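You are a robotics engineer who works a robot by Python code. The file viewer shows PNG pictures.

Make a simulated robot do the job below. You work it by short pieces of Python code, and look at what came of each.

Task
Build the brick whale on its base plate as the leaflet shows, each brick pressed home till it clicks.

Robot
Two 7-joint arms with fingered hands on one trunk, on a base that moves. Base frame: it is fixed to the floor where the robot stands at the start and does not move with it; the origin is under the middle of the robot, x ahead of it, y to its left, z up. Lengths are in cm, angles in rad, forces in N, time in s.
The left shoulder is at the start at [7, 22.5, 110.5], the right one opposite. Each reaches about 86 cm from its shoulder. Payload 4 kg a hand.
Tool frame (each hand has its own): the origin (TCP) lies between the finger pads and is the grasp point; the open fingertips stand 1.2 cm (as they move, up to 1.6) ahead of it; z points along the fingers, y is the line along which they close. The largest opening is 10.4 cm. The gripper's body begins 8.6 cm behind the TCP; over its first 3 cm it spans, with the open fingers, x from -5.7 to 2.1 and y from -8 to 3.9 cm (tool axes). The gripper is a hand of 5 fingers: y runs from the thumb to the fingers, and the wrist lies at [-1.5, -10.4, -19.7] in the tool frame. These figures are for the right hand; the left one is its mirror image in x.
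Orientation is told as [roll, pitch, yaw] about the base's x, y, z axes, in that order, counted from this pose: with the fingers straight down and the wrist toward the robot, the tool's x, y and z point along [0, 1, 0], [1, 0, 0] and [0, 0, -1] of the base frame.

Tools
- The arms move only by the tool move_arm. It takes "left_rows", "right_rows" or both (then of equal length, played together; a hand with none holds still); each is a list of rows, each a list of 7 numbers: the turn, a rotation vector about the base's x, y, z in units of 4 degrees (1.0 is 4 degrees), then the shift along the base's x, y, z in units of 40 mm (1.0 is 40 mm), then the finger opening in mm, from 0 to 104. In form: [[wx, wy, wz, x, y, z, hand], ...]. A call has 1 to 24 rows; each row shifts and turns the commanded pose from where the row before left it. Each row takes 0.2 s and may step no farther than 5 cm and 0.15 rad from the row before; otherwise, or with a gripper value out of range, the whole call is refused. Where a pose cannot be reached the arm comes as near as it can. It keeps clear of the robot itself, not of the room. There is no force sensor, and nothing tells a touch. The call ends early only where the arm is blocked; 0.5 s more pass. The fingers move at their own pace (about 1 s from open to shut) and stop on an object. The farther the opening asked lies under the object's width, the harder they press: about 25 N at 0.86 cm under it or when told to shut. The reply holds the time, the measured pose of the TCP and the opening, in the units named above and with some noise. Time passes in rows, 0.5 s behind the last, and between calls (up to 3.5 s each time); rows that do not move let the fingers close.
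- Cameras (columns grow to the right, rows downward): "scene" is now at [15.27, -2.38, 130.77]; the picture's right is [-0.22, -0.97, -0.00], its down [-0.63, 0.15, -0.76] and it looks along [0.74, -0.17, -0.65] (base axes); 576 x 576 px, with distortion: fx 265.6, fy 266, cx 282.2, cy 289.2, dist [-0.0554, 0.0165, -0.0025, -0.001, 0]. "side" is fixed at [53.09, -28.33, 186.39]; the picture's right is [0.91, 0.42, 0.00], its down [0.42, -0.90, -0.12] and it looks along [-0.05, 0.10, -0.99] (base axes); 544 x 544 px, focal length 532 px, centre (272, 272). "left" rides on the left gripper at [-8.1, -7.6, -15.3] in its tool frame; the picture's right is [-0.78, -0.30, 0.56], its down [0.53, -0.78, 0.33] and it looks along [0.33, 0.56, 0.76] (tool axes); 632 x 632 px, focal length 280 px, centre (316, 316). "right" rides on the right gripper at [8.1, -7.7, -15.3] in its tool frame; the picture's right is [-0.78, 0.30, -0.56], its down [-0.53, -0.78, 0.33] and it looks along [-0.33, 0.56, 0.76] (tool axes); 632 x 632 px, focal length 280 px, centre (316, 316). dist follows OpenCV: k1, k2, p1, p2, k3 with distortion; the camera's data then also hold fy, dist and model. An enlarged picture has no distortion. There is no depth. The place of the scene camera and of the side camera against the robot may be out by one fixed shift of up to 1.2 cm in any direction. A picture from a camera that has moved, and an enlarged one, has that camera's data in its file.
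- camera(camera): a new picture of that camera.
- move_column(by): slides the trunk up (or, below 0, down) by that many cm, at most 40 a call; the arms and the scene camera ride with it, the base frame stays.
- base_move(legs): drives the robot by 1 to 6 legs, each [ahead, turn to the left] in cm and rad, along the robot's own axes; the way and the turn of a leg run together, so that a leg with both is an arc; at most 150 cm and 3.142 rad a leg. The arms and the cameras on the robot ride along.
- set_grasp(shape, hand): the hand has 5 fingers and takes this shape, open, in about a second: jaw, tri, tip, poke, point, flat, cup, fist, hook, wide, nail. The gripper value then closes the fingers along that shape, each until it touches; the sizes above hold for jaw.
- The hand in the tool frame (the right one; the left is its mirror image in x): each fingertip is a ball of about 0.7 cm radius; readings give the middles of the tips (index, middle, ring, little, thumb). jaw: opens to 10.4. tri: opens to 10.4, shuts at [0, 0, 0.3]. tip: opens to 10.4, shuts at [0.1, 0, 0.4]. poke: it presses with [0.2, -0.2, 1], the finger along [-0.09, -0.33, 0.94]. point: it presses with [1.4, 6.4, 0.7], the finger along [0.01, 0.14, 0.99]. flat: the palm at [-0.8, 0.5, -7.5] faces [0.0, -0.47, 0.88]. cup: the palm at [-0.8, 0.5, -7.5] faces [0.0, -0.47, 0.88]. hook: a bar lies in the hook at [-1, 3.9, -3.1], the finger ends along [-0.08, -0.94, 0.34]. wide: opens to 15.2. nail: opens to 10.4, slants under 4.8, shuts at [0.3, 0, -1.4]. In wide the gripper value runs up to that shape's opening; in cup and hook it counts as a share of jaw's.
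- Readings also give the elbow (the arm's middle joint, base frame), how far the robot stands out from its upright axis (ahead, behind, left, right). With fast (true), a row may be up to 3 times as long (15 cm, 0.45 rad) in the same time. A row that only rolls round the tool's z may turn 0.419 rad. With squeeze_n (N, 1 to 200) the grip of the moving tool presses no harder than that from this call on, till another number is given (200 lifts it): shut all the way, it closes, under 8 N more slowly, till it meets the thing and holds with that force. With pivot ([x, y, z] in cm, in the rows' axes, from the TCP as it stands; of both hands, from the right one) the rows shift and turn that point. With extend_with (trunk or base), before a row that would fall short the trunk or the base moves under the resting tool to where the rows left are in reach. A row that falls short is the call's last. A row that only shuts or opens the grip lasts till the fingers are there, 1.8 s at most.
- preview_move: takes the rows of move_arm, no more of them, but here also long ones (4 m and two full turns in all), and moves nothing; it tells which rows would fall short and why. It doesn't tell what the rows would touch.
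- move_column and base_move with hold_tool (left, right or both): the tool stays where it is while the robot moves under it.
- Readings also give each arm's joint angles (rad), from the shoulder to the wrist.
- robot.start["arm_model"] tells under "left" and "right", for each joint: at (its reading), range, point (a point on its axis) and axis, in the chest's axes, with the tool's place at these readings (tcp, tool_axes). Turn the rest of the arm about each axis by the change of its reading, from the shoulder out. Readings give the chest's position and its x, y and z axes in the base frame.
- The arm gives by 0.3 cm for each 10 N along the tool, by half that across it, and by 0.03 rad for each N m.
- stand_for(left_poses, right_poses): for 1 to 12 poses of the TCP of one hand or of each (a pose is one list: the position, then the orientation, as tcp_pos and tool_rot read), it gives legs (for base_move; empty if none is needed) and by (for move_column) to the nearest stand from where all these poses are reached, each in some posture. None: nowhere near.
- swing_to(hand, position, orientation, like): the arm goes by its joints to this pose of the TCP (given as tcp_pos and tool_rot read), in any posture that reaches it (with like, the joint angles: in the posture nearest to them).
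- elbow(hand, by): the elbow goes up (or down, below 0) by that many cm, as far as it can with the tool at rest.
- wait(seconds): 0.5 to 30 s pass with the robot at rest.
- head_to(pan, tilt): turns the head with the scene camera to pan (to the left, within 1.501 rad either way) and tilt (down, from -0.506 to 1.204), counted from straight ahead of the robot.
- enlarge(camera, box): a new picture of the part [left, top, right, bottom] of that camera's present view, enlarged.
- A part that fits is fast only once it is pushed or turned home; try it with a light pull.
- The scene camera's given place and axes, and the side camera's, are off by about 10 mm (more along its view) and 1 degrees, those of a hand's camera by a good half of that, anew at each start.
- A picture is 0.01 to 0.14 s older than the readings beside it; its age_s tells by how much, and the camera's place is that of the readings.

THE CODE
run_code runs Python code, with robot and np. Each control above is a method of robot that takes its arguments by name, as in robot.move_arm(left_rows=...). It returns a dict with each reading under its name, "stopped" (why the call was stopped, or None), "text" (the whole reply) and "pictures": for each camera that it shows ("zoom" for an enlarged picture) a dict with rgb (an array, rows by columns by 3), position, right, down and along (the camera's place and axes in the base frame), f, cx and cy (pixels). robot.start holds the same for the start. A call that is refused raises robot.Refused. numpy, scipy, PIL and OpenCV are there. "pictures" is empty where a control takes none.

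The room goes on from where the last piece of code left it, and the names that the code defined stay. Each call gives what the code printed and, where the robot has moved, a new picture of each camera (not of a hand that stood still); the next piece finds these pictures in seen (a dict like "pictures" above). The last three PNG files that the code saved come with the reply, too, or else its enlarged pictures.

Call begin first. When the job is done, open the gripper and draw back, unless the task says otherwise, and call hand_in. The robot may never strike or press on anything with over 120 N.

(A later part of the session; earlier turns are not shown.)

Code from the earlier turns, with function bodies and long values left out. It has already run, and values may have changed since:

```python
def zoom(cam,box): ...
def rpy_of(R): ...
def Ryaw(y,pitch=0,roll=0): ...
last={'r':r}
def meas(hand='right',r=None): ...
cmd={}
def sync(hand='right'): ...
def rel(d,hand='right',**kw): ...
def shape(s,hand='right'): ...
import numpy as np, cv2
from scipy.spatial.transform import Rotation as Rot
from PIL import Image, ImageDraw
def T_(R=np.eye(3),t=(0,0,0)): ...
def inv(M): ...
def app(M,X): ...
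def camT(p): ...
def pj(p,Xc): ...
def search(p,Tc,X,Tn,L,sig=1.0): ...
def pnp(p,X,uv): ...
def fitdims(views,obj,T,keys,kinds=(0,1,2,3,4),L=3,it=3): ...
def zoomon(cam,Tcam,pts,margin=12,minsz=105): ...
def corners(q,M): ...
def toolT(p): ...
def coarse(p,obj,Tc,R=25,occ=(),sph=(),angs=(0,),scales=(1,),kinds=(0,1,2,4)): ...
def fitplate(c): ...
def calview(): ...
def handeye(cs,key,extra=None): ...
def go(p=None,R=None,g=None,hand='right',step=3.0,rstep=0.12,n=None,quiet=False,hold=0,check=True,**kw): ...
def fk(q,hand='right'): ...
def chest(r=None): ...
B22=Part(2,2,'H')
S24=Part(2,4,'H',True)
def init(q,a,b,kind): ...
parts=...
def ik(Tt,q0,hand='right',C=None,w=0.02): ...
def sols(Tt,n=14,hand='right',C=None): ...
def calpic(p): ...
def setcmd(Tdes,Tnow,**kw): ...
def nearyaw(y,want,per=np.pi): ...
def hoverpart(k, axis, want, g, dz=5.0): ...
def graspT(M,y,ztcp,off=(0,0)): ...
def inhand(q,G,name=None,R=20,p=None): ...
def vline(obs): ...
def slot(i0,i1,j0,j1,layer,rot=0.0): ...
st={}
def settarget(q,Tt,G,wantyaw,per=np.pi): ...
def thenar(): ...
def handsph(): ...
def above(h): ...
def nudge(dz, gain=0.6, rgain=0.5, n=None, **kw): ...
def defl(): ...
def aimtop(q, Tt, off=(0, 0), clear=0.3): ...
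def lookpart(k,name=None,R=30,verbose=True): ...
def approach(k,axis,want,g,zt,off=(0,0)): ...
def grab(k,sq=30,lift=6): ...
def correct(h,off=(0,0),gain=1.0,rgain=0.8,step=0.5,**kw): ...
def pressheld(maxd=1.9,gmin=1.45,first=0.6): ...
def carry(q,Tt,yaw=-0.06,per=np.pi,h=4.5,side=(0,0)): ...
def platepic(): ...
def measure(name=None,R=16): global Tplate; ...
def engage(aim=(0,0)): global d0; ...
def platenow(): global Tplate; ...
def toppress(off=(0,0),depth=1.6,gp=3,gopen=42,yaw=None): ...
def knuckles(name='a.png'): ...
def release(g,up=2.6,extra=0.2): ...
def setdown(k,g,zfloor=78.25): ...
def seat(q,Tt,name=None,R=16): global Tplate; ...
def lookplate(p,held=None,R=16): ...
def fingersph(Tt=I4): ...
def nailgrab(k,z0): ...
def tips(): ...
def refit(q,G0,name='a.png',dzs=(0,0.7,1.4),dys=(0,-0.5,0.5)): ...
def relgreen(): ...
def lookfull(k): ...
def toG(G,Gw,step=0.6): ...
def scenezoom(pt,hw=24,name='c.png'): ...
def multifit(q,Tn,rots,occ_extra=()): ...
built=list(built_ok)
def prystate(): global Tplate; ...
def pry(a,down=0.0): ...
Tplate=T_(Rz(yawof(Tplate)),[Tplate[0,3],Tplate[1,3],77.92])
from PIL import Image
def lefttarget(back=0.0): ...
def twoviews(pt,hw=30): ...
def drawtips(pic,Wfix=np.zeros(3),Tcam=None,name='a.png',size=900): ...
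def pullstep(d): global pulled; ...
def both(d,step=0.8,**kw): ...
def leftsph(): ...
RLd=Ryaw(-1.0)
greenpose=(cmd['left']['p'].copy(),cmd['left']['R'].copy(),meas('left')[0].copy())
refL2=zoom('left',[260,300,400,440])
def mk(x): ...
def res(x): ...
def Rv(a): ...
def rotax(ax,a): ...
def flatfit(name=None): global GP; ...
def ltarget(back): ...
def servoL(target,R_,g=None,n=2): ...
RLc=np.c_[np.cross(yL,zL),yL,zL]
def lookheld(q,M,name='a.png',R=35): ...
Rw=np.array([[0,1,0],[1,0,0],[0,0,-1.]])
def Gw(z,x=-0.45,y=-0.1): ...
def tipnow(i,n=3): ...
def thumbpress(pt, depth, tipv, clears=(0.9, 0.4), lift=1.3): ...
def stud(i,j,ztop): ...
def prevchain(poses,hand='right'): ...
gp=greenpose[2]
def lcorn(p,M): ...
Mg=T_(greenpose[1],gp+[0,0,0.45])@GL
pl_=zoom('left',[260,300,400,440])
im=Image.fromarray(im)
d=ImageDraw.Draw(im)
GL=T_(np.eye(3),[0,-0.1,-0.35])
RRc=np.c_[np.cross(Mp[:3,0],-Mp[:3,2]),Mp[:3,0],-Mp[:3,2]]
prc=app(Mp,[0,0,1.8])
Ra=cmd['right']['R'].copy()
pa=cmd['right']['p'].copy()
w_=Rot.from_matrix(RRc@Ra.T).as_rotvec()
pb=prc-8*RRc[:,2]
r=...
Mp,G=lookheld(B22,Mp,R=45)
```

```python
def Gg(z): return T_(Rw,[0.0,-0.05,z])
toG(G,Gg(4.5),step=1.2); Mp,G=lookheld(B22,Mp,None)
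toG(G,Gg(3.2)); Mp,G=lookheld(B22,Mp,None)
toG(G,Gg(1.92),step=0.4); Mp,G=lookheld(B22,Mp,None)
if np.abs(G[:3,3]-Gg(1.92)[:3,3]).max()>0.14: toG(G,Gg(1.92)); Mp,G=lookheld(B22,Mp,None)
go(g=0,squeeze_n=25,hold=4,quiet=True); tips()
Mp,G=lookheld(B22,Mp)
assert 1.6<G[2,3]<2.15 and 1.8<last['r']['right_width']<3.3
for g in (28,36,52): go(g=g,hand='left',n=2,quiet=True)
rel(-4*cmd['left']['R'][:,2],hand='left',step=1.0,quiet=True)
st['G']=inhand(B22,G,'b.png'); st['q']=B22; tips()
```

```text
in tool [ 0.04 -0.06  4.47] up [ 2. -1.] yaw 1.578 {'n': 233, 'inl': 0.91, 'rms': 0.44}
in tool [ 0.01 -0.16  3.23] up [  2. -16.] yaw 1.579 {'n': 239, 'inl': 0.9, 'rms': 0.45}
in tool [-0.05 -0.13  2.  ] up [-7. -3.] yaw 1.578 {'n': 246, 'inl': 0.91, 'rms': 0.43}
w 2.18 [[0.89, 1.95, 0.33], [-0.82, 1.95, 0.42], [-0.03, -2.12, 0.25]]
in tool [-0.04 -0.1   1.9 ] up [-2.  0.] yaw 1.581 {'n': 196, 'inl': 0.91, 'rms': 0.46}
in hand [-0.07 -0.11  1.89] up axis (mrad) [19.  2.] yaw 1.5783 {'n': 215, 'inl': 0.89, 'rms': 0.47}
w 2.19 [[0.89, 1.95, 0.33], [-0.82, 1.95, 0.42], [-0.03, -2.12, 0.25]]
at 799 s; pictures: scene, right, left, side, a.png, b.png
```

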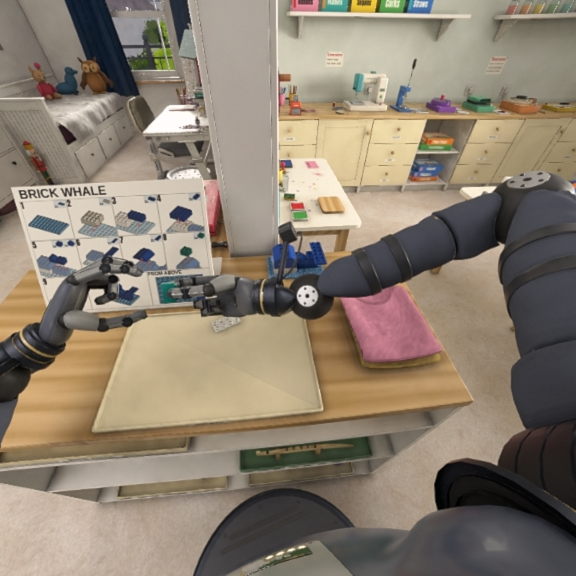

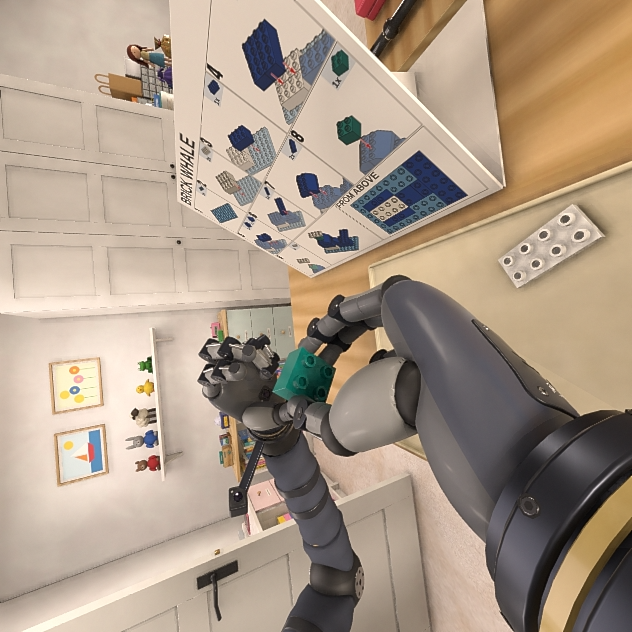

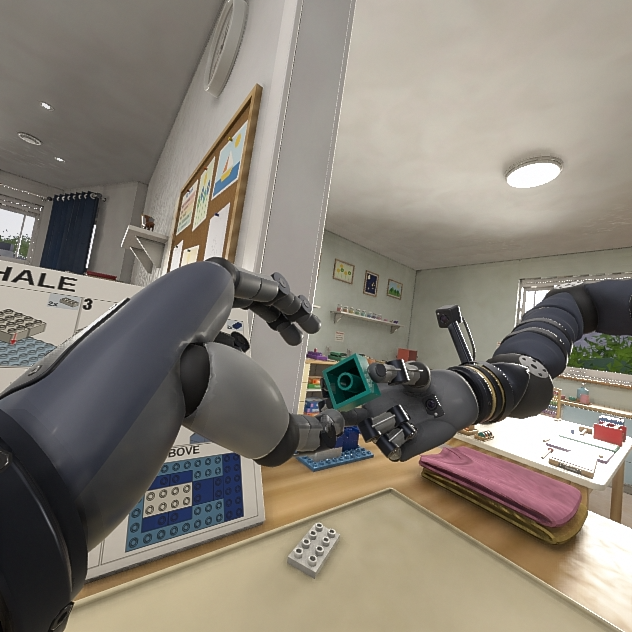

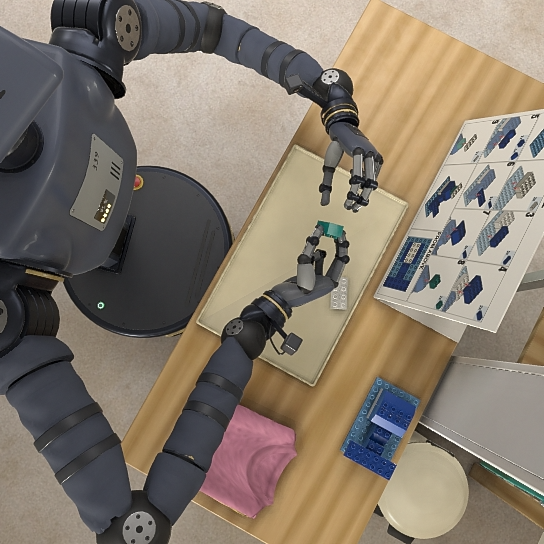

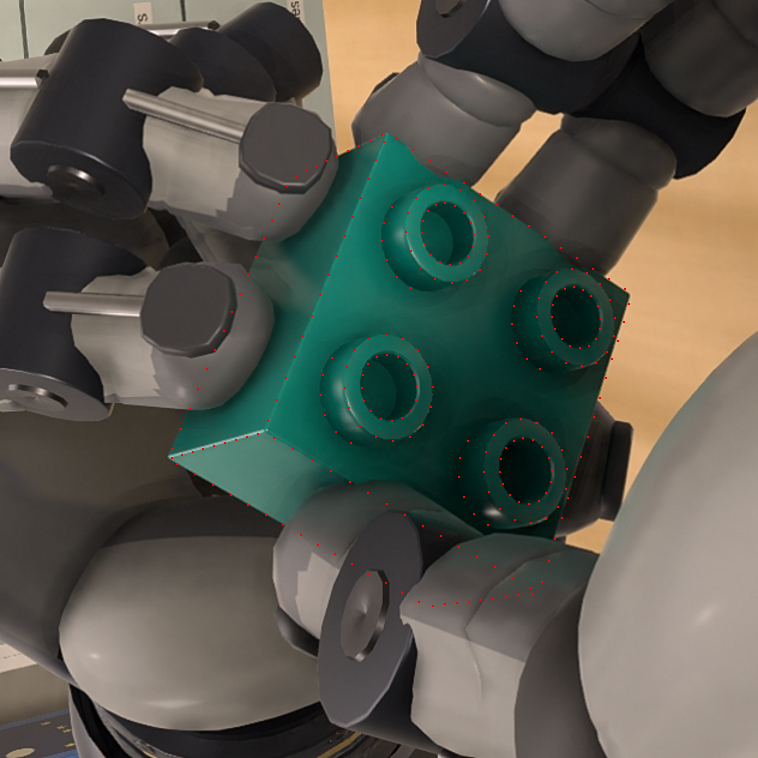

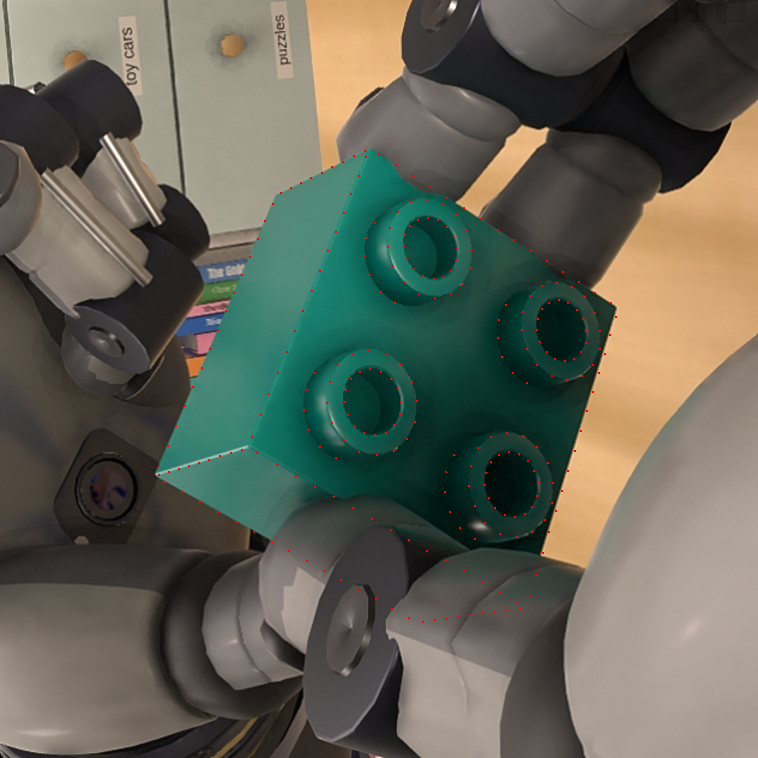

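```python
go([51,10,103],hand='left',quiet=True); go([46,27,106],hand='left',quiet=True)
Ra=cmd['right']['R'].copy(); pa=cmd['right']['p'].copy(); Rb=Ryaw(0.1); w_=Rot.from_matrix(Rb@Ra.T).as_rotvec()
for f in (0.33,0.66,1.0):
    r=go(pa*(1-f)+f*np.array([60,-28,95]),Rot.from_rotvec(f*w_).as_matrix()@Ra,rstep=0.1,quiet=True)
print(r['right_elbow'],r['right_joint angles'])
st['G']=inhand(B22,st['G'])
for nm,box in (('a.png',[112,228,212,328]),('b.png',[40,228,140,328])):
    z=zoom('scene',box); Image.fromarray(z['rgb']).resize((1000,1000),Image.BICUBIC).save(nm)
```

```text
Traceback (most recent call last):
  File "code141", line 4, in <module>
    r=go(pa*(1-f)+f*np.array([60,-28,95]),Rot.from_rotvec(f*w_).as_matrix()@Ra,rstep=0.1,quiet=True)
  File "code21", line 12, in go
    raise RuntimeError(t)
RuntimeError: right hand would fall short: row 1, 2, 3, 4, 5, 6, 7 (row 1: joint 3, 5 at its end (1 is at the shoulder); short by 0.9 cm and 0.087 rad; another posture of the arm reaches the last pose; with extend_with the robot looks for a place from which the rows are in reach)
right fingertips at the last pose, as now bent (base frame): [[60.4, -20.7, 95.7], [60.2, -22.1, 94.9], [59.2, -27.3, 100.2], [59.0, -28.6, 100.1], [56.3, -21.7, 96.3]]
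at 804 s; pictures: scene, right, left, side
```

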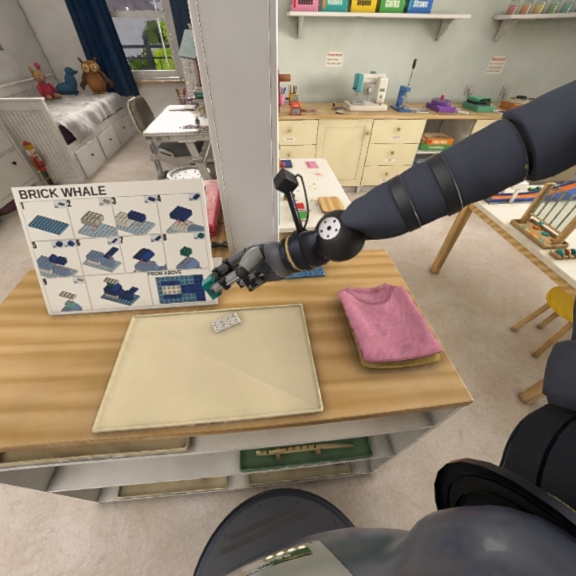

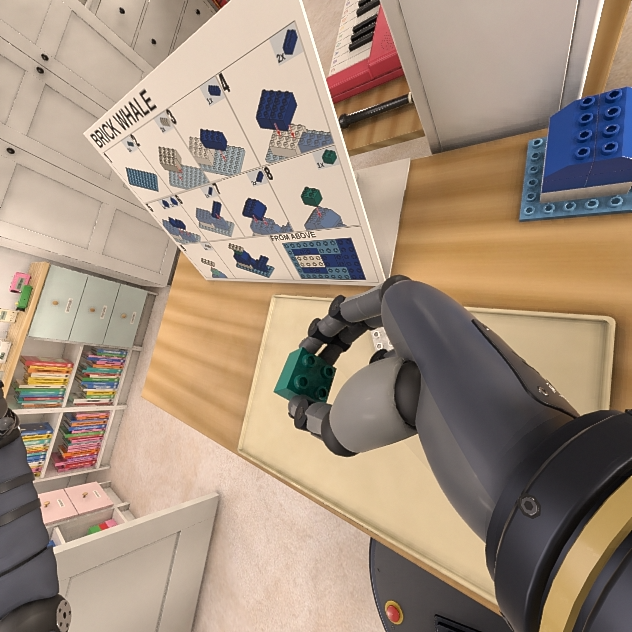

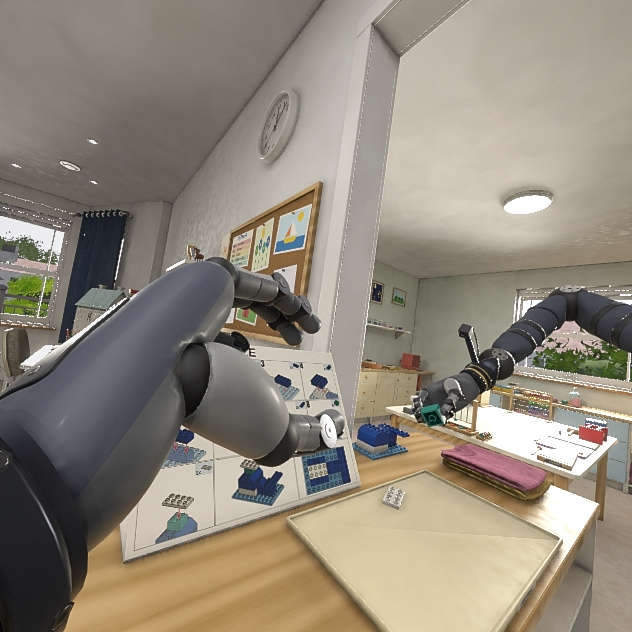

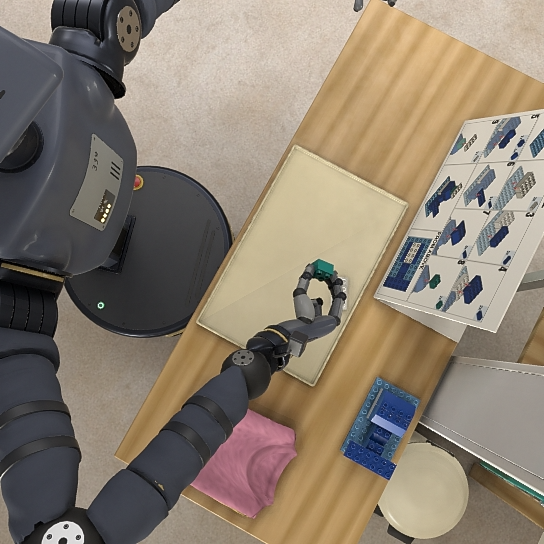

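```python
q0=np.array(last['r']['right_joint angles']); print(q0,last['r']['right_elbow'],cmd['right']['p'])
pb=np.array([56.,-26,99]); Rb=Ryaw(0.3); C=chest()
q,e,el,m=ik(T_(Rb,pb),np.array([1.46,0.75,-1.29,2.2,0.97,-1.65,1.37]),'right',w=0.003); print(q,e,el,m)
for f in np.linspace(0,1,9):
    M,pts=fk(q0*(1-f)+f*q,'right')[:2]; M=C@M; print(round(f,2),M[:3,3],'cam',app(M,[8.1,-7.7,-15.3]),'elbow',app(C,pts[3]),'wrist',app(C,pts[5]))
```

```text
[ 2.28  0.72 -2.56  2.15  2.87  0.09  0.73] [43.21, -57.84, 126.1] [ 56.79 -14.99  96.82]
[ 1.81  0.9  -1.53  2.29  1.21 -1.46  1.3 ] 0.0004910487189715171 [ 45.16 -61.42 115.93] 0.22380189879567425
0.0 [ 56.87 -15.35  97.16] cam [ 57.24 -25.98 112.83] elbow [ 43.49 -57.99 126.07] wrist [ 52.58 -34.52 107.87]
0.12 [ 50.85 -13.43  97.62] cam [ 54.06 -23.24 113.51] elbow [ 44.08 -58.31 124.75] wrist [ 51.77 -32.81 108.76]
0.25 [ 46.12 -13.49  97.42] cam [ 50.83 -21.34 114.01] elbow [ 44.55 -58.65 123.43] wrist [ 50.94 -31.45 109.88]
0.38 [ 43.3  -14.85  96.64] cam [ 47.91 -20.19 114.22] elbow [ 44.91 -59.03 122.12] wrist [ 50.12 -30.44 111.16]
0.5 [ 42.67 -16.83  95.6 ] cam [ 45.61 -19.64 114.11] elbow [ 45.16 -59.45 120.83] wrist [ 49.33 -29.79 112.58]
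0.62 [ 44.13 -18.97  94.84] cam [ 44.21 -19.48 113.78] elbow [ 45.31 -59.9  119.56] wrist [ 48.57 -29.49 114.08]
0.75 [ 47.3  -21.11  94.91] cam [ 43.87 -19.58 113.48] elbow [ 45.36 -60.38 118.31] wrist [ 47.84 -29.53 115.64]
0.88 [ 51.51 -23.35  96.24] cam [ 44.61 -19.9  113.55] elbow [ 45.31 -60.89 117.1 ] wrist [ 47.14 -29.88 117.2 ]
1.0 [ 56. -26.  99.] cam [ 46.25 -20.54 114.3 ] elbow [ 45.16 -61.42 115.93] wrist [ 46.46 -30.52 118.73]
at 804 s; pictures: none, as the robot has not moved
```

```python
r=robot.swing_to(hand='right',position=list(map(float,pb)),orientation=list(map(float,rpy_of(Rb))),like=list(map(float,q))); last['r']=r; sync('right'); print(r['stopped'],r['right_joint angles'],r['right_width'])
go([60,-30,94],Ryaw(0.1),quiet=True)
st['G']=inhand(B22,st['G'])
for nm,box in (('a.png',[112,228,212,328]),('b.png',[40,228,140,328])):
    z=zoom('scene',box); Image.fromarray(z['rgb']).resize((1000,1000),Image.BICUBIC).save(nm)
```

```text
None [1.752, 0.901, -1.471, 2.286, 1.194, -1.492, 1.288] 2.21
in hand [-0.05 -0.11  1.96] up axis (mrad) [0. 3.] yaw 1.5626 {'n': 207, 'inl': 0.92, 'rms': 0.46}
at 809 s; pictures: scene, right, side, a.png, b.png
```

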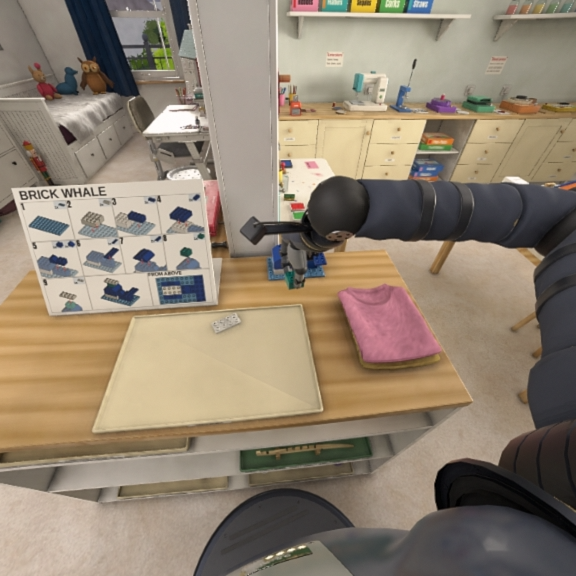

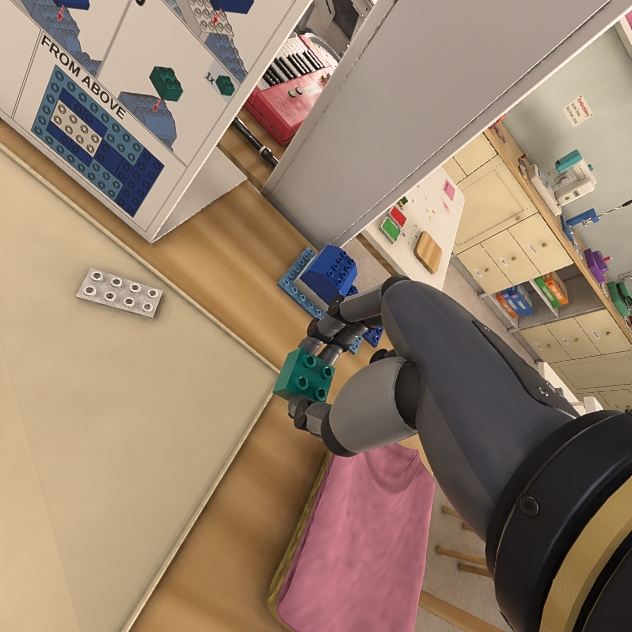

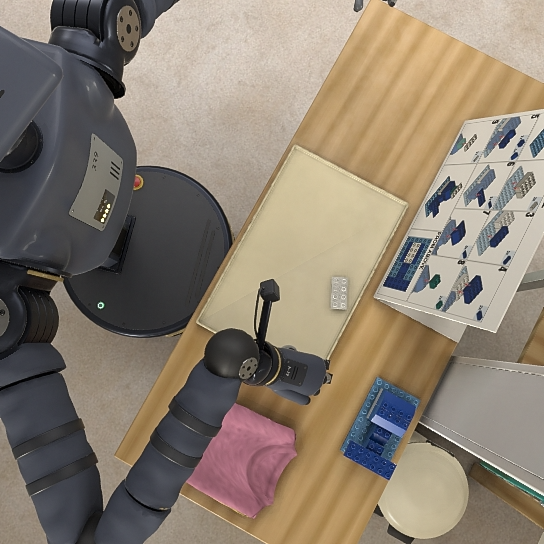

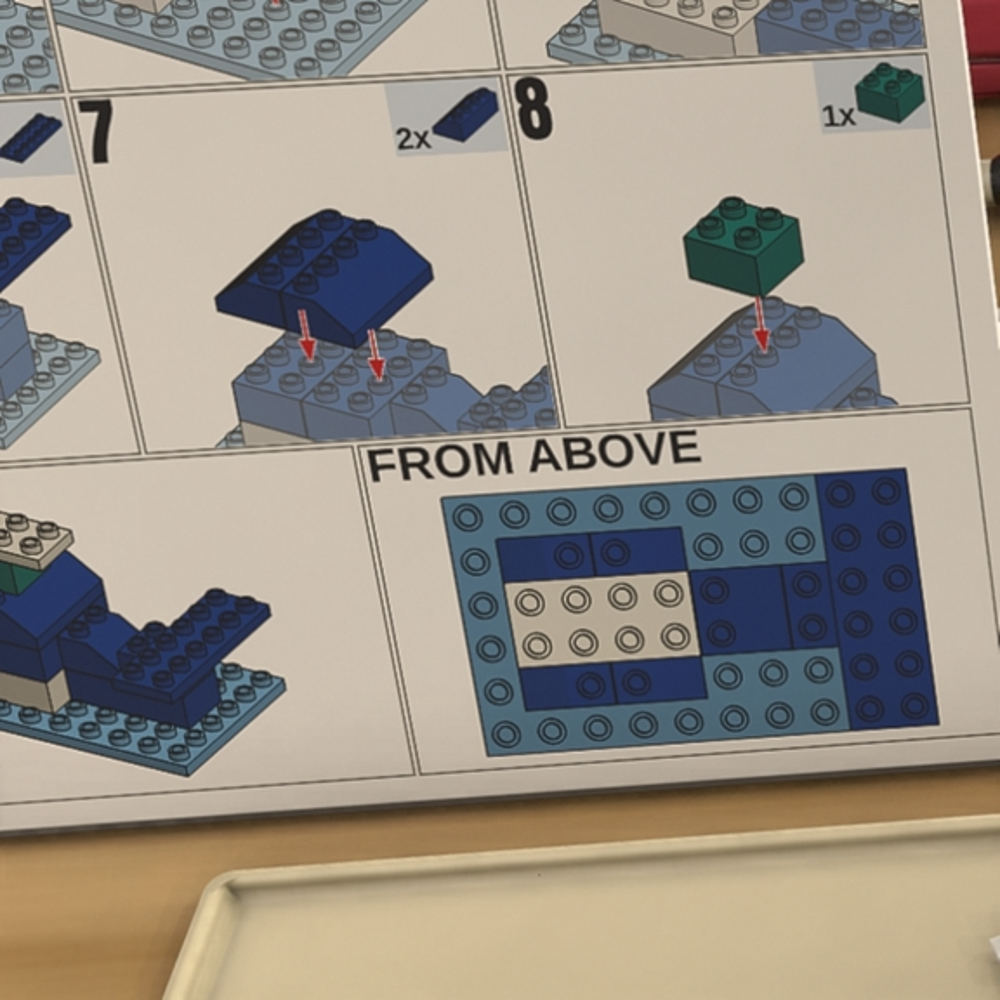

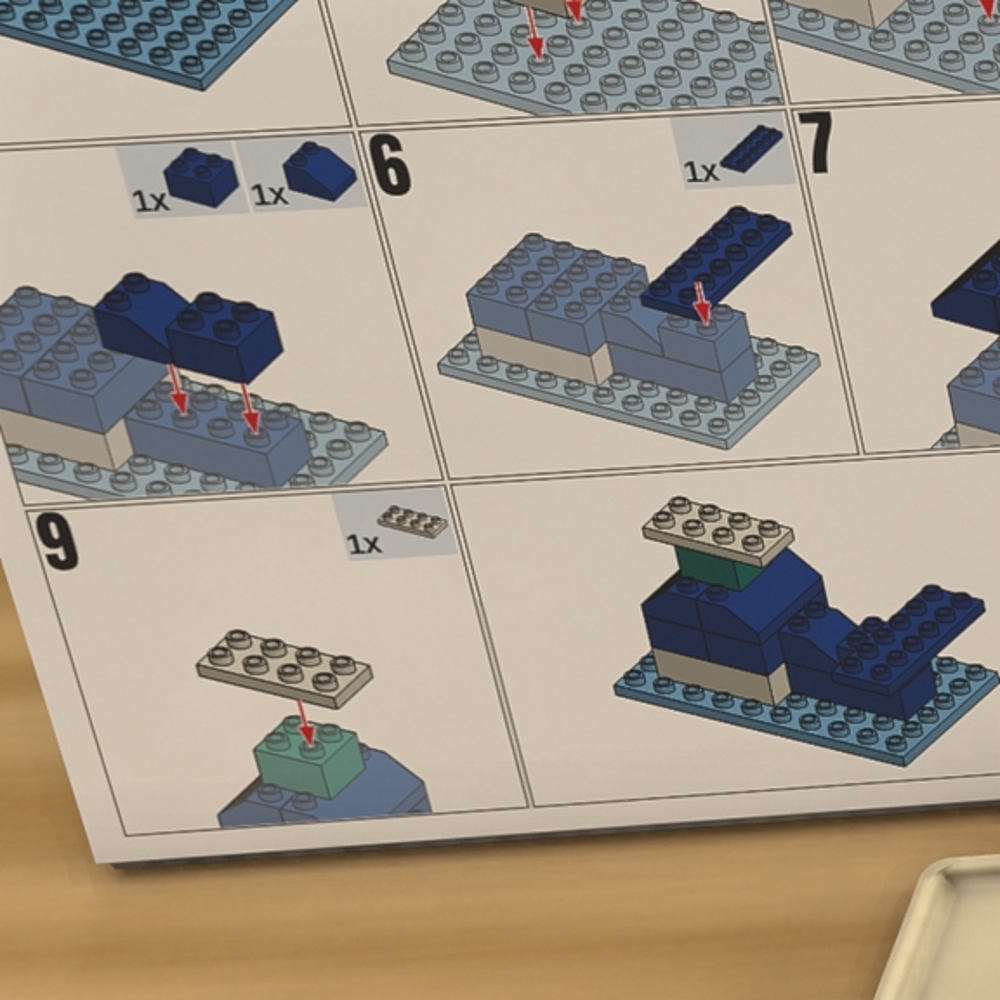

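```python
carry(B22,slot(2,3,2,3,3,0),yaw=-0.05,per=np.pi/2,h=3.5)
correct(1.6,step=0.8); E=measure()
correct(0.8); E=measure('a.png'); tips()
```

```text
in hand [-0.03 -0.11  1.96] up axis (mrad) [0. 4.] yaw 1.5682 {'n': 207, 'inl': 0.86, 'rms': 0.44}
tool yaw -0.058
off [0.179, 0.153, 3.478] rot [-5. -1. -4.] | G [ 0.   -0.13  1.92] | plate [ 80.47 -34.79  77.95] -1.626 | 0.79 0.89 208
off [-0.131, -0.138, 1.663] rot [-1. -4. -5.] | G [-0.01 -0.12  1.93] | plate [ 80.25 -34.9   77.93] -1.625 | 0.79 0.9 208
off [0.049, -0.026, 0.744] rot [-2.  5.  4.] | G [-0.01 -0.12  1.93] | plate [ 80.28 -34.85  77.86] -1.626 | 0.78 0.91 208
w 2.2 [[0.9, 1.89, 0.3], [-0.83, 1.91, 0.38], [0.01, -2.03, 0.28]]
at 814 s; pictures: scene, right, side, a.png
```

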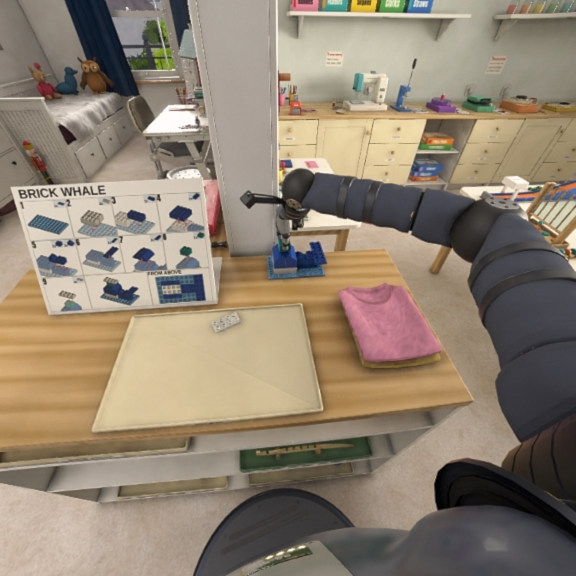

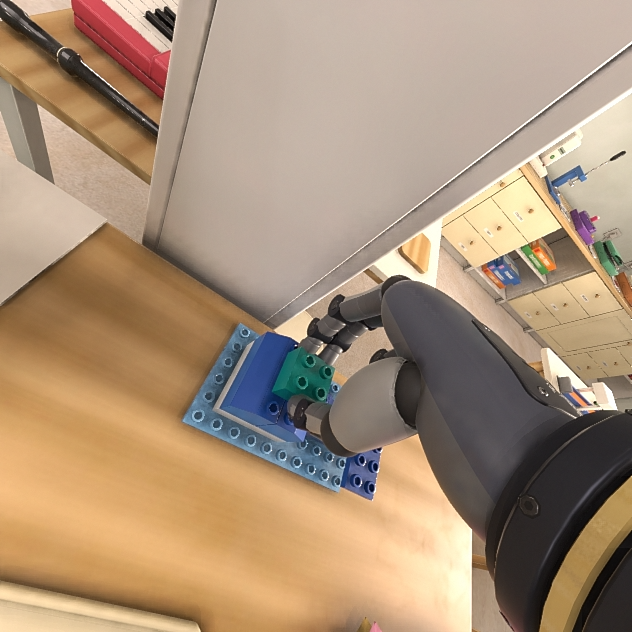

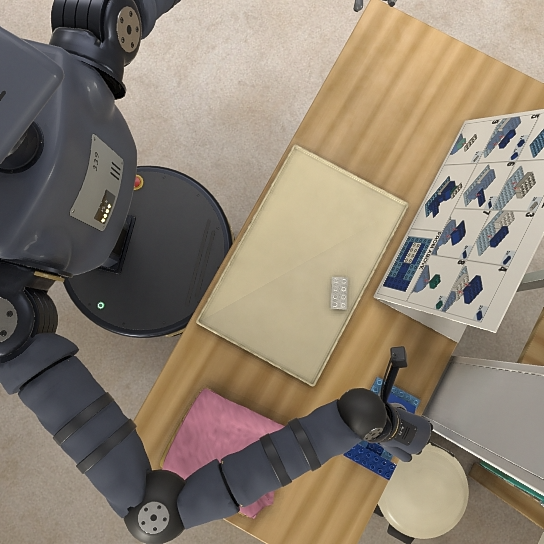

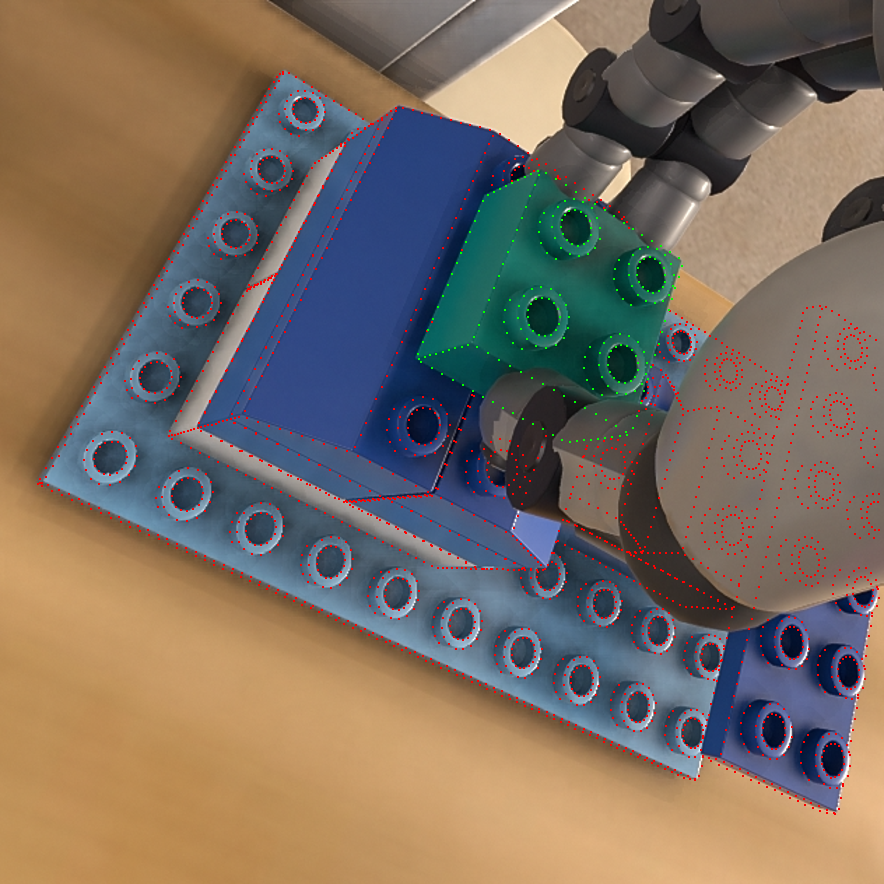

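```python
E=engage()
pressheld(maxd=1.5,gmin=1.5,first=0.45); tips()
```

```text
off [0.081, 0.045, 0.592] rot [ 7. -4. -6.] | G [-0.01 -0.12  1.93] | plate [ 80.23 -34.79  77.87] -1.621 | 0.79 0.93 208
off [-0.006, -0.045, 0.398] rot [ 3. -0. -3.] | G [-0.01 -0.12  1.93] | plate [ 80.39 -34.97  77.92] -1.625 | 0.78 0.9 208
off [-0.036, -0.025, 0.361] rot [ 3. -6. -1.] | G [-0.02 -0.13  1.91] | plate [ 80.38 -35.    77.95] -1.625 | 0.78 0.91 207
off [-0.03, -0.019, 0.361] rot [ 4. -4.  2.] | G [-0.01 -0.11  1.91] | plate [ 80.31 -34.8   77.81] -1.624 | 0.78 0.89 209
off [0.02, 0.035, 0.27] rot [-3. -4. -1.] | G [-0.01 -0.14  1.89] | plate [ 80.26 -34.76  77.89] -1.622 | 0.78 0.93 208
off [-0.007, 0.003, -0.009] rot [-2. -4. -3.] | G [-0.01 -0.19  1.81] | plate [ 80.4  -34.78  77.96] -1.624 | 0.78 0.88 186
   defl 0.58
w 2.25 [[0.9, 1.89, 0.3], [-0.83, 1.91, 0.38], [0.01, -2.03, 0.28]]
at 817 s; pictures: scene, right, side, a.png
```

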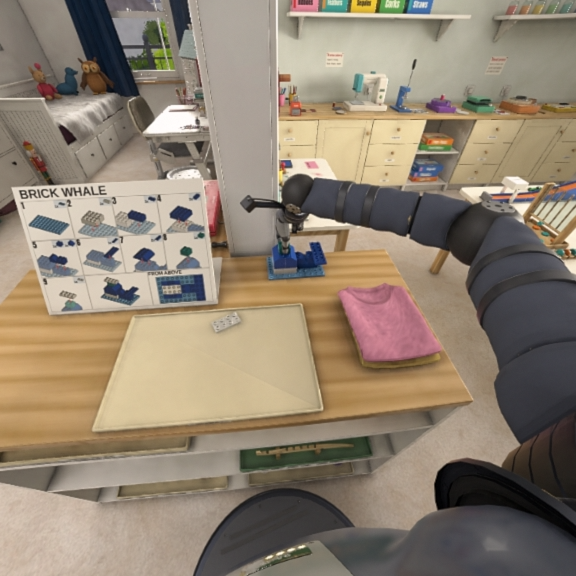

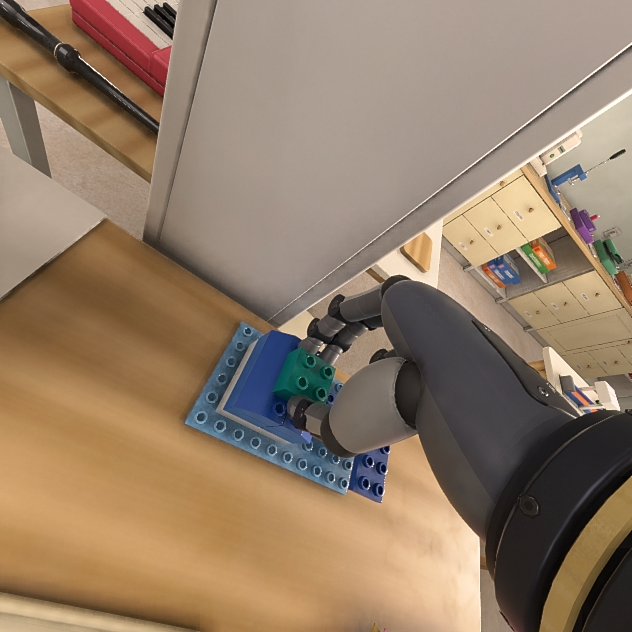

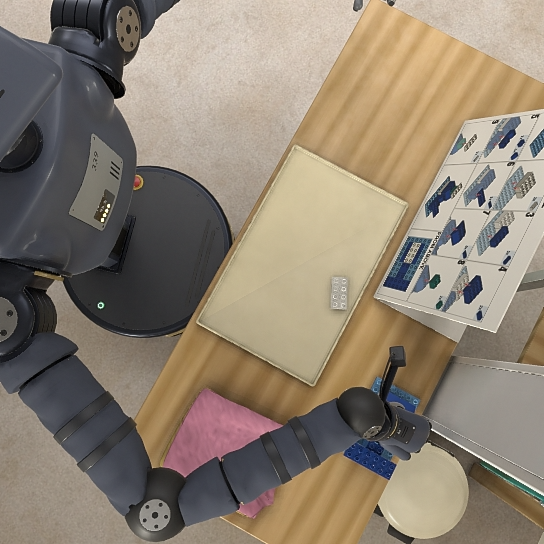

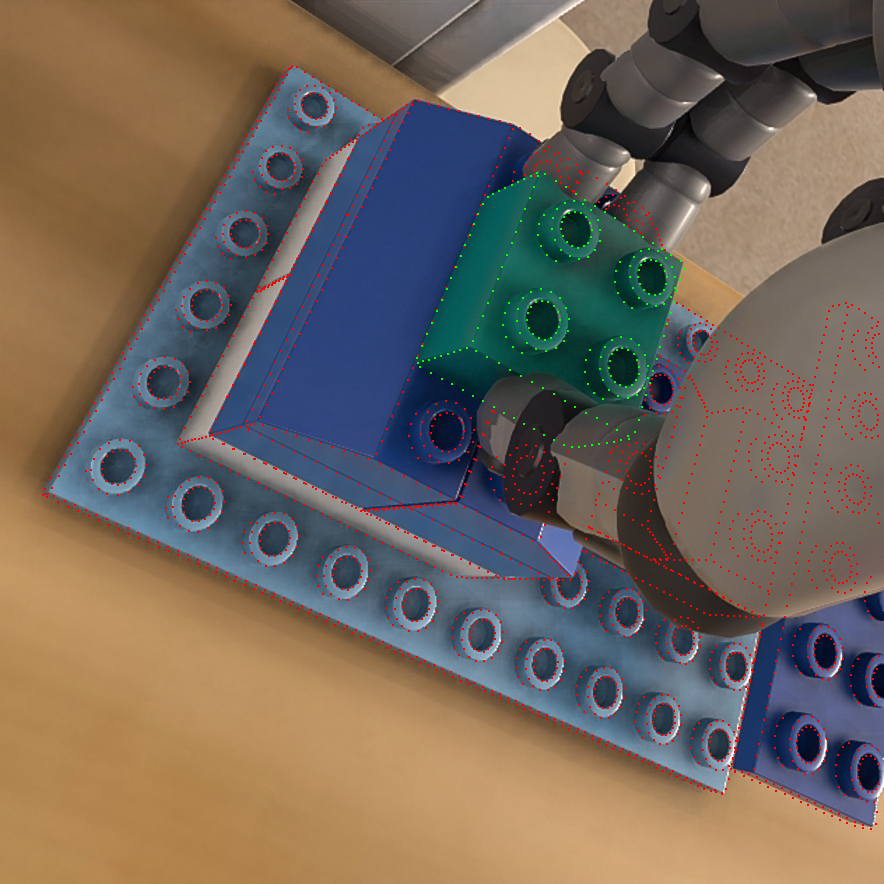

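```python
release(44,up=2.8,extra=0.5)
toppress(off=(0,0),depth=1.3,gp=3,gopen=42); rel([-2,0,1],quiet=True)
seat(B22,st['Tt'],'a.png'); sz=scenezoom(app(Tplate,[-3.2,0,6]),20,'b.png')
```

```text
SEAT free [0.014, 0.03, -0.045] [ 4. -5. -1.] | on studs: gap -0.005 tilt [-3. -6.] | plate [ 80.23 -34.9   78.11] -1.622 | 0.81 0.88 0.79 230
pressed at [-0.16  0.21  3.47] defl 1.31
SEAT free [0.013, 0.026, -0.039] [ 3. -5. -2.] | on studs: gap -0.004 tilt [-2. -7.] | plate [ 80.21 -34.93  77.95] -1.623 | 0.81 0.9 0.8 221
SEAT free [0.041, 0.079, -0.112] [ 8. -4.  0.] | on studs: gap 0.015 tilt [-0. -8.] | plate [ 80.41 -34.79  77.78] -1.621 | 0.8 0.89 0.81 238
at 831 s; pictures: scene, right, side, a.png, b.png
```

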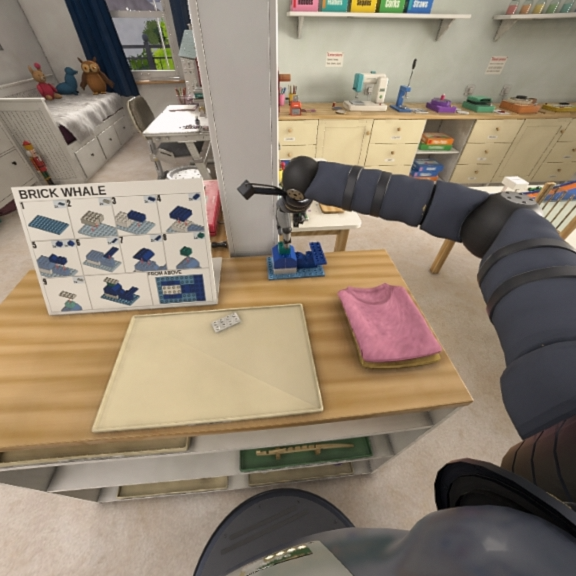

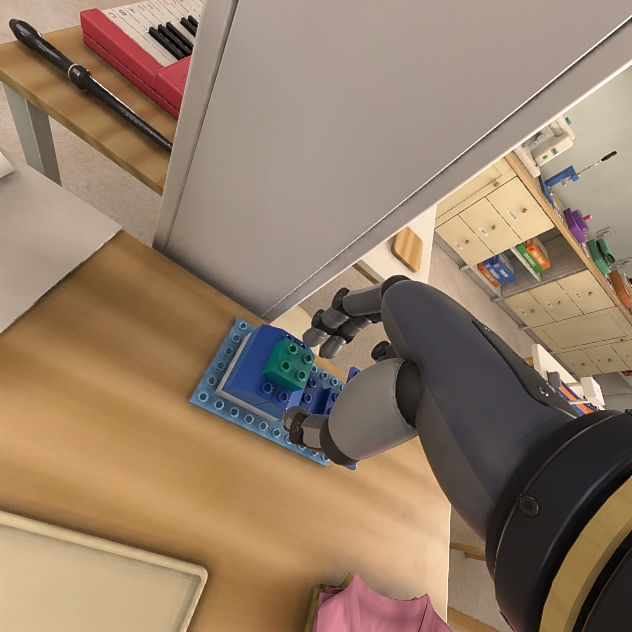

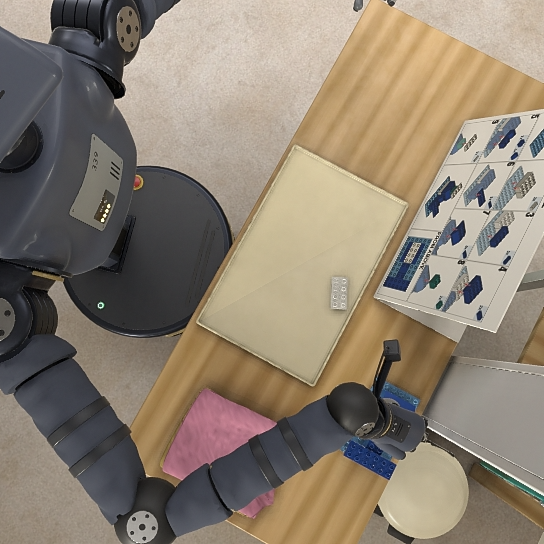

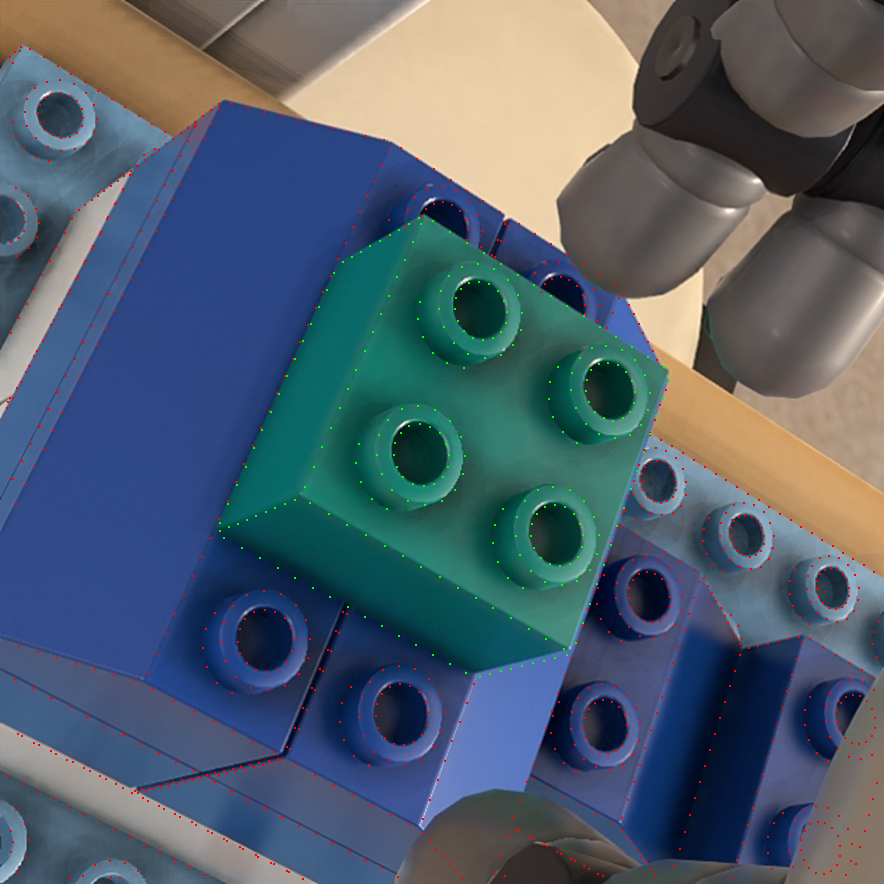

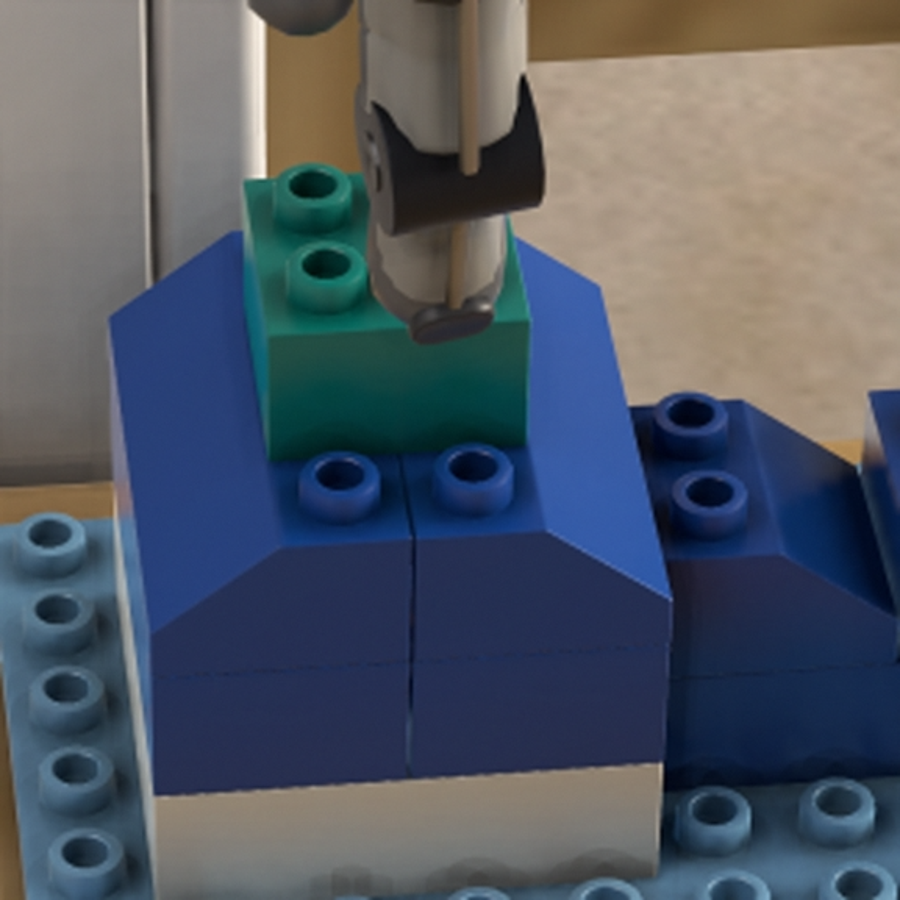

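```python
built.append((B22,st['Tt']))
go([70,-33,94],Ryaw(0.0),quiet=True); go([60,-22,90],Ryaw(0.38),quiet=True)
shape('nail'); go(g=42,quiet=True); tips(); print(parts['w'][1], parts.keys())
go([61.5,-15,86],Ryaw(0.38),quiet=True)
G=lookfull('w')
```

```text
w 4.09 [[0.24, 2.61, -1.34], [-0.92, -0.46, -4.65], [0.08, -2.99, -1.38]]
[[  0.37   0.93   0.    62.34]
 [ -0.93   0.37  -0.   -14.66]
 [ -0.     0.     1.    78.3 ]
 [  0.     0.     0.     1.  ]] dict_keys(['w'])
w in tool [-0.14  1.31  7.57] up [-2. -5.] yaw 3.138 0.97
at 837 s; pictures: scene, right, side, a.png
```

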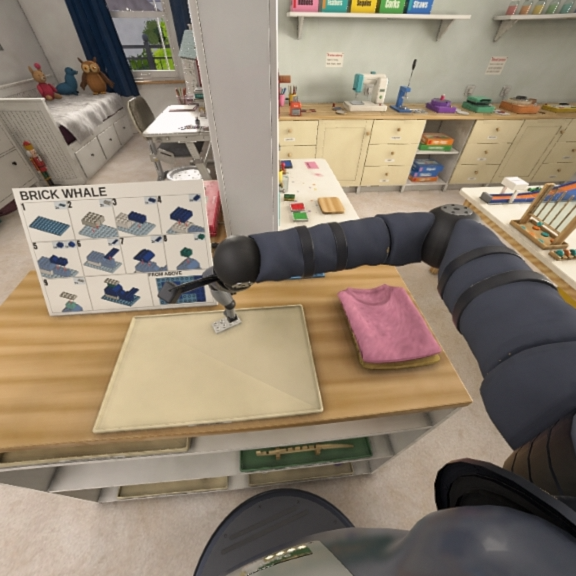

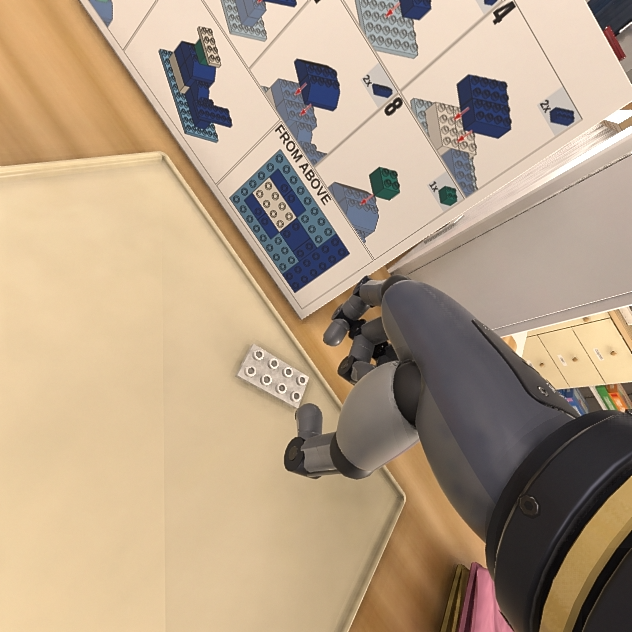

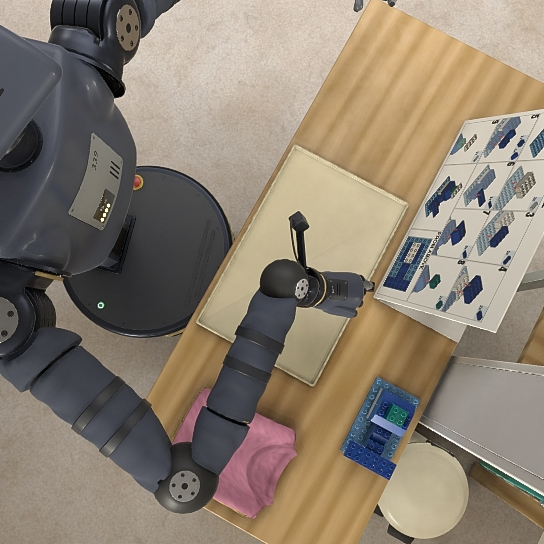

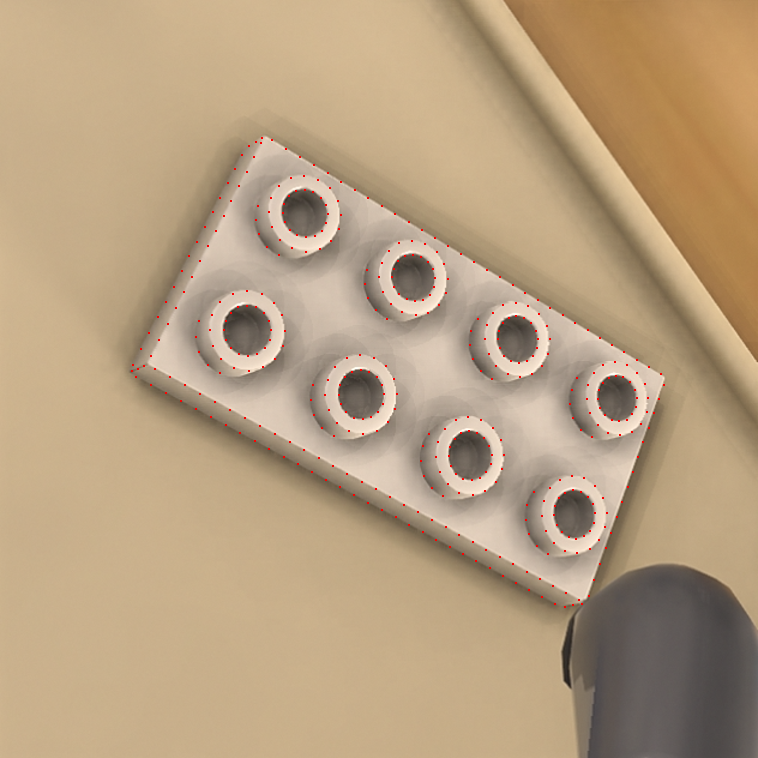

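```python
def Gn(z): return T_(np.diag([-1,1,-1.]),[0.18,-0.12,z])
for z in (3.0,1.2,0.1):
    toG(G,Gn(z),step=0.8 if z>1 else 0.4); G=lookfull('w')
for z in (-0.35,):
    toG(G,Gn(z),step=0.25); G=lookfull('w'); print('defl',defl())
tips(); sz=scenezoom(meas()[0],22,'b.png')
```

```text
w in tool [ 0.4  -0.3   3.18] up [ 0. -4.] yaw 3.138 0.94
w in tool [ 0.16 -0.21  1.19] up [6. 1.] yaw -3.137 0.92
w in tool [ 0.16 -0.01  0.07] up [-0.  3.] yaw 3.138 0.92
w in tool [ 0.26 -0.12 -0.28] up [-2.  3.] yaw -3.142 0.89
defl 0.08858231430042451
w 4.1 [[0.21, 2.83, -1.23], [-0.92, -0.46, -4.65], [0.16, -2.84, -1.42]]
at 842 s; pictures: scene, right, side, a.png, b.png
```

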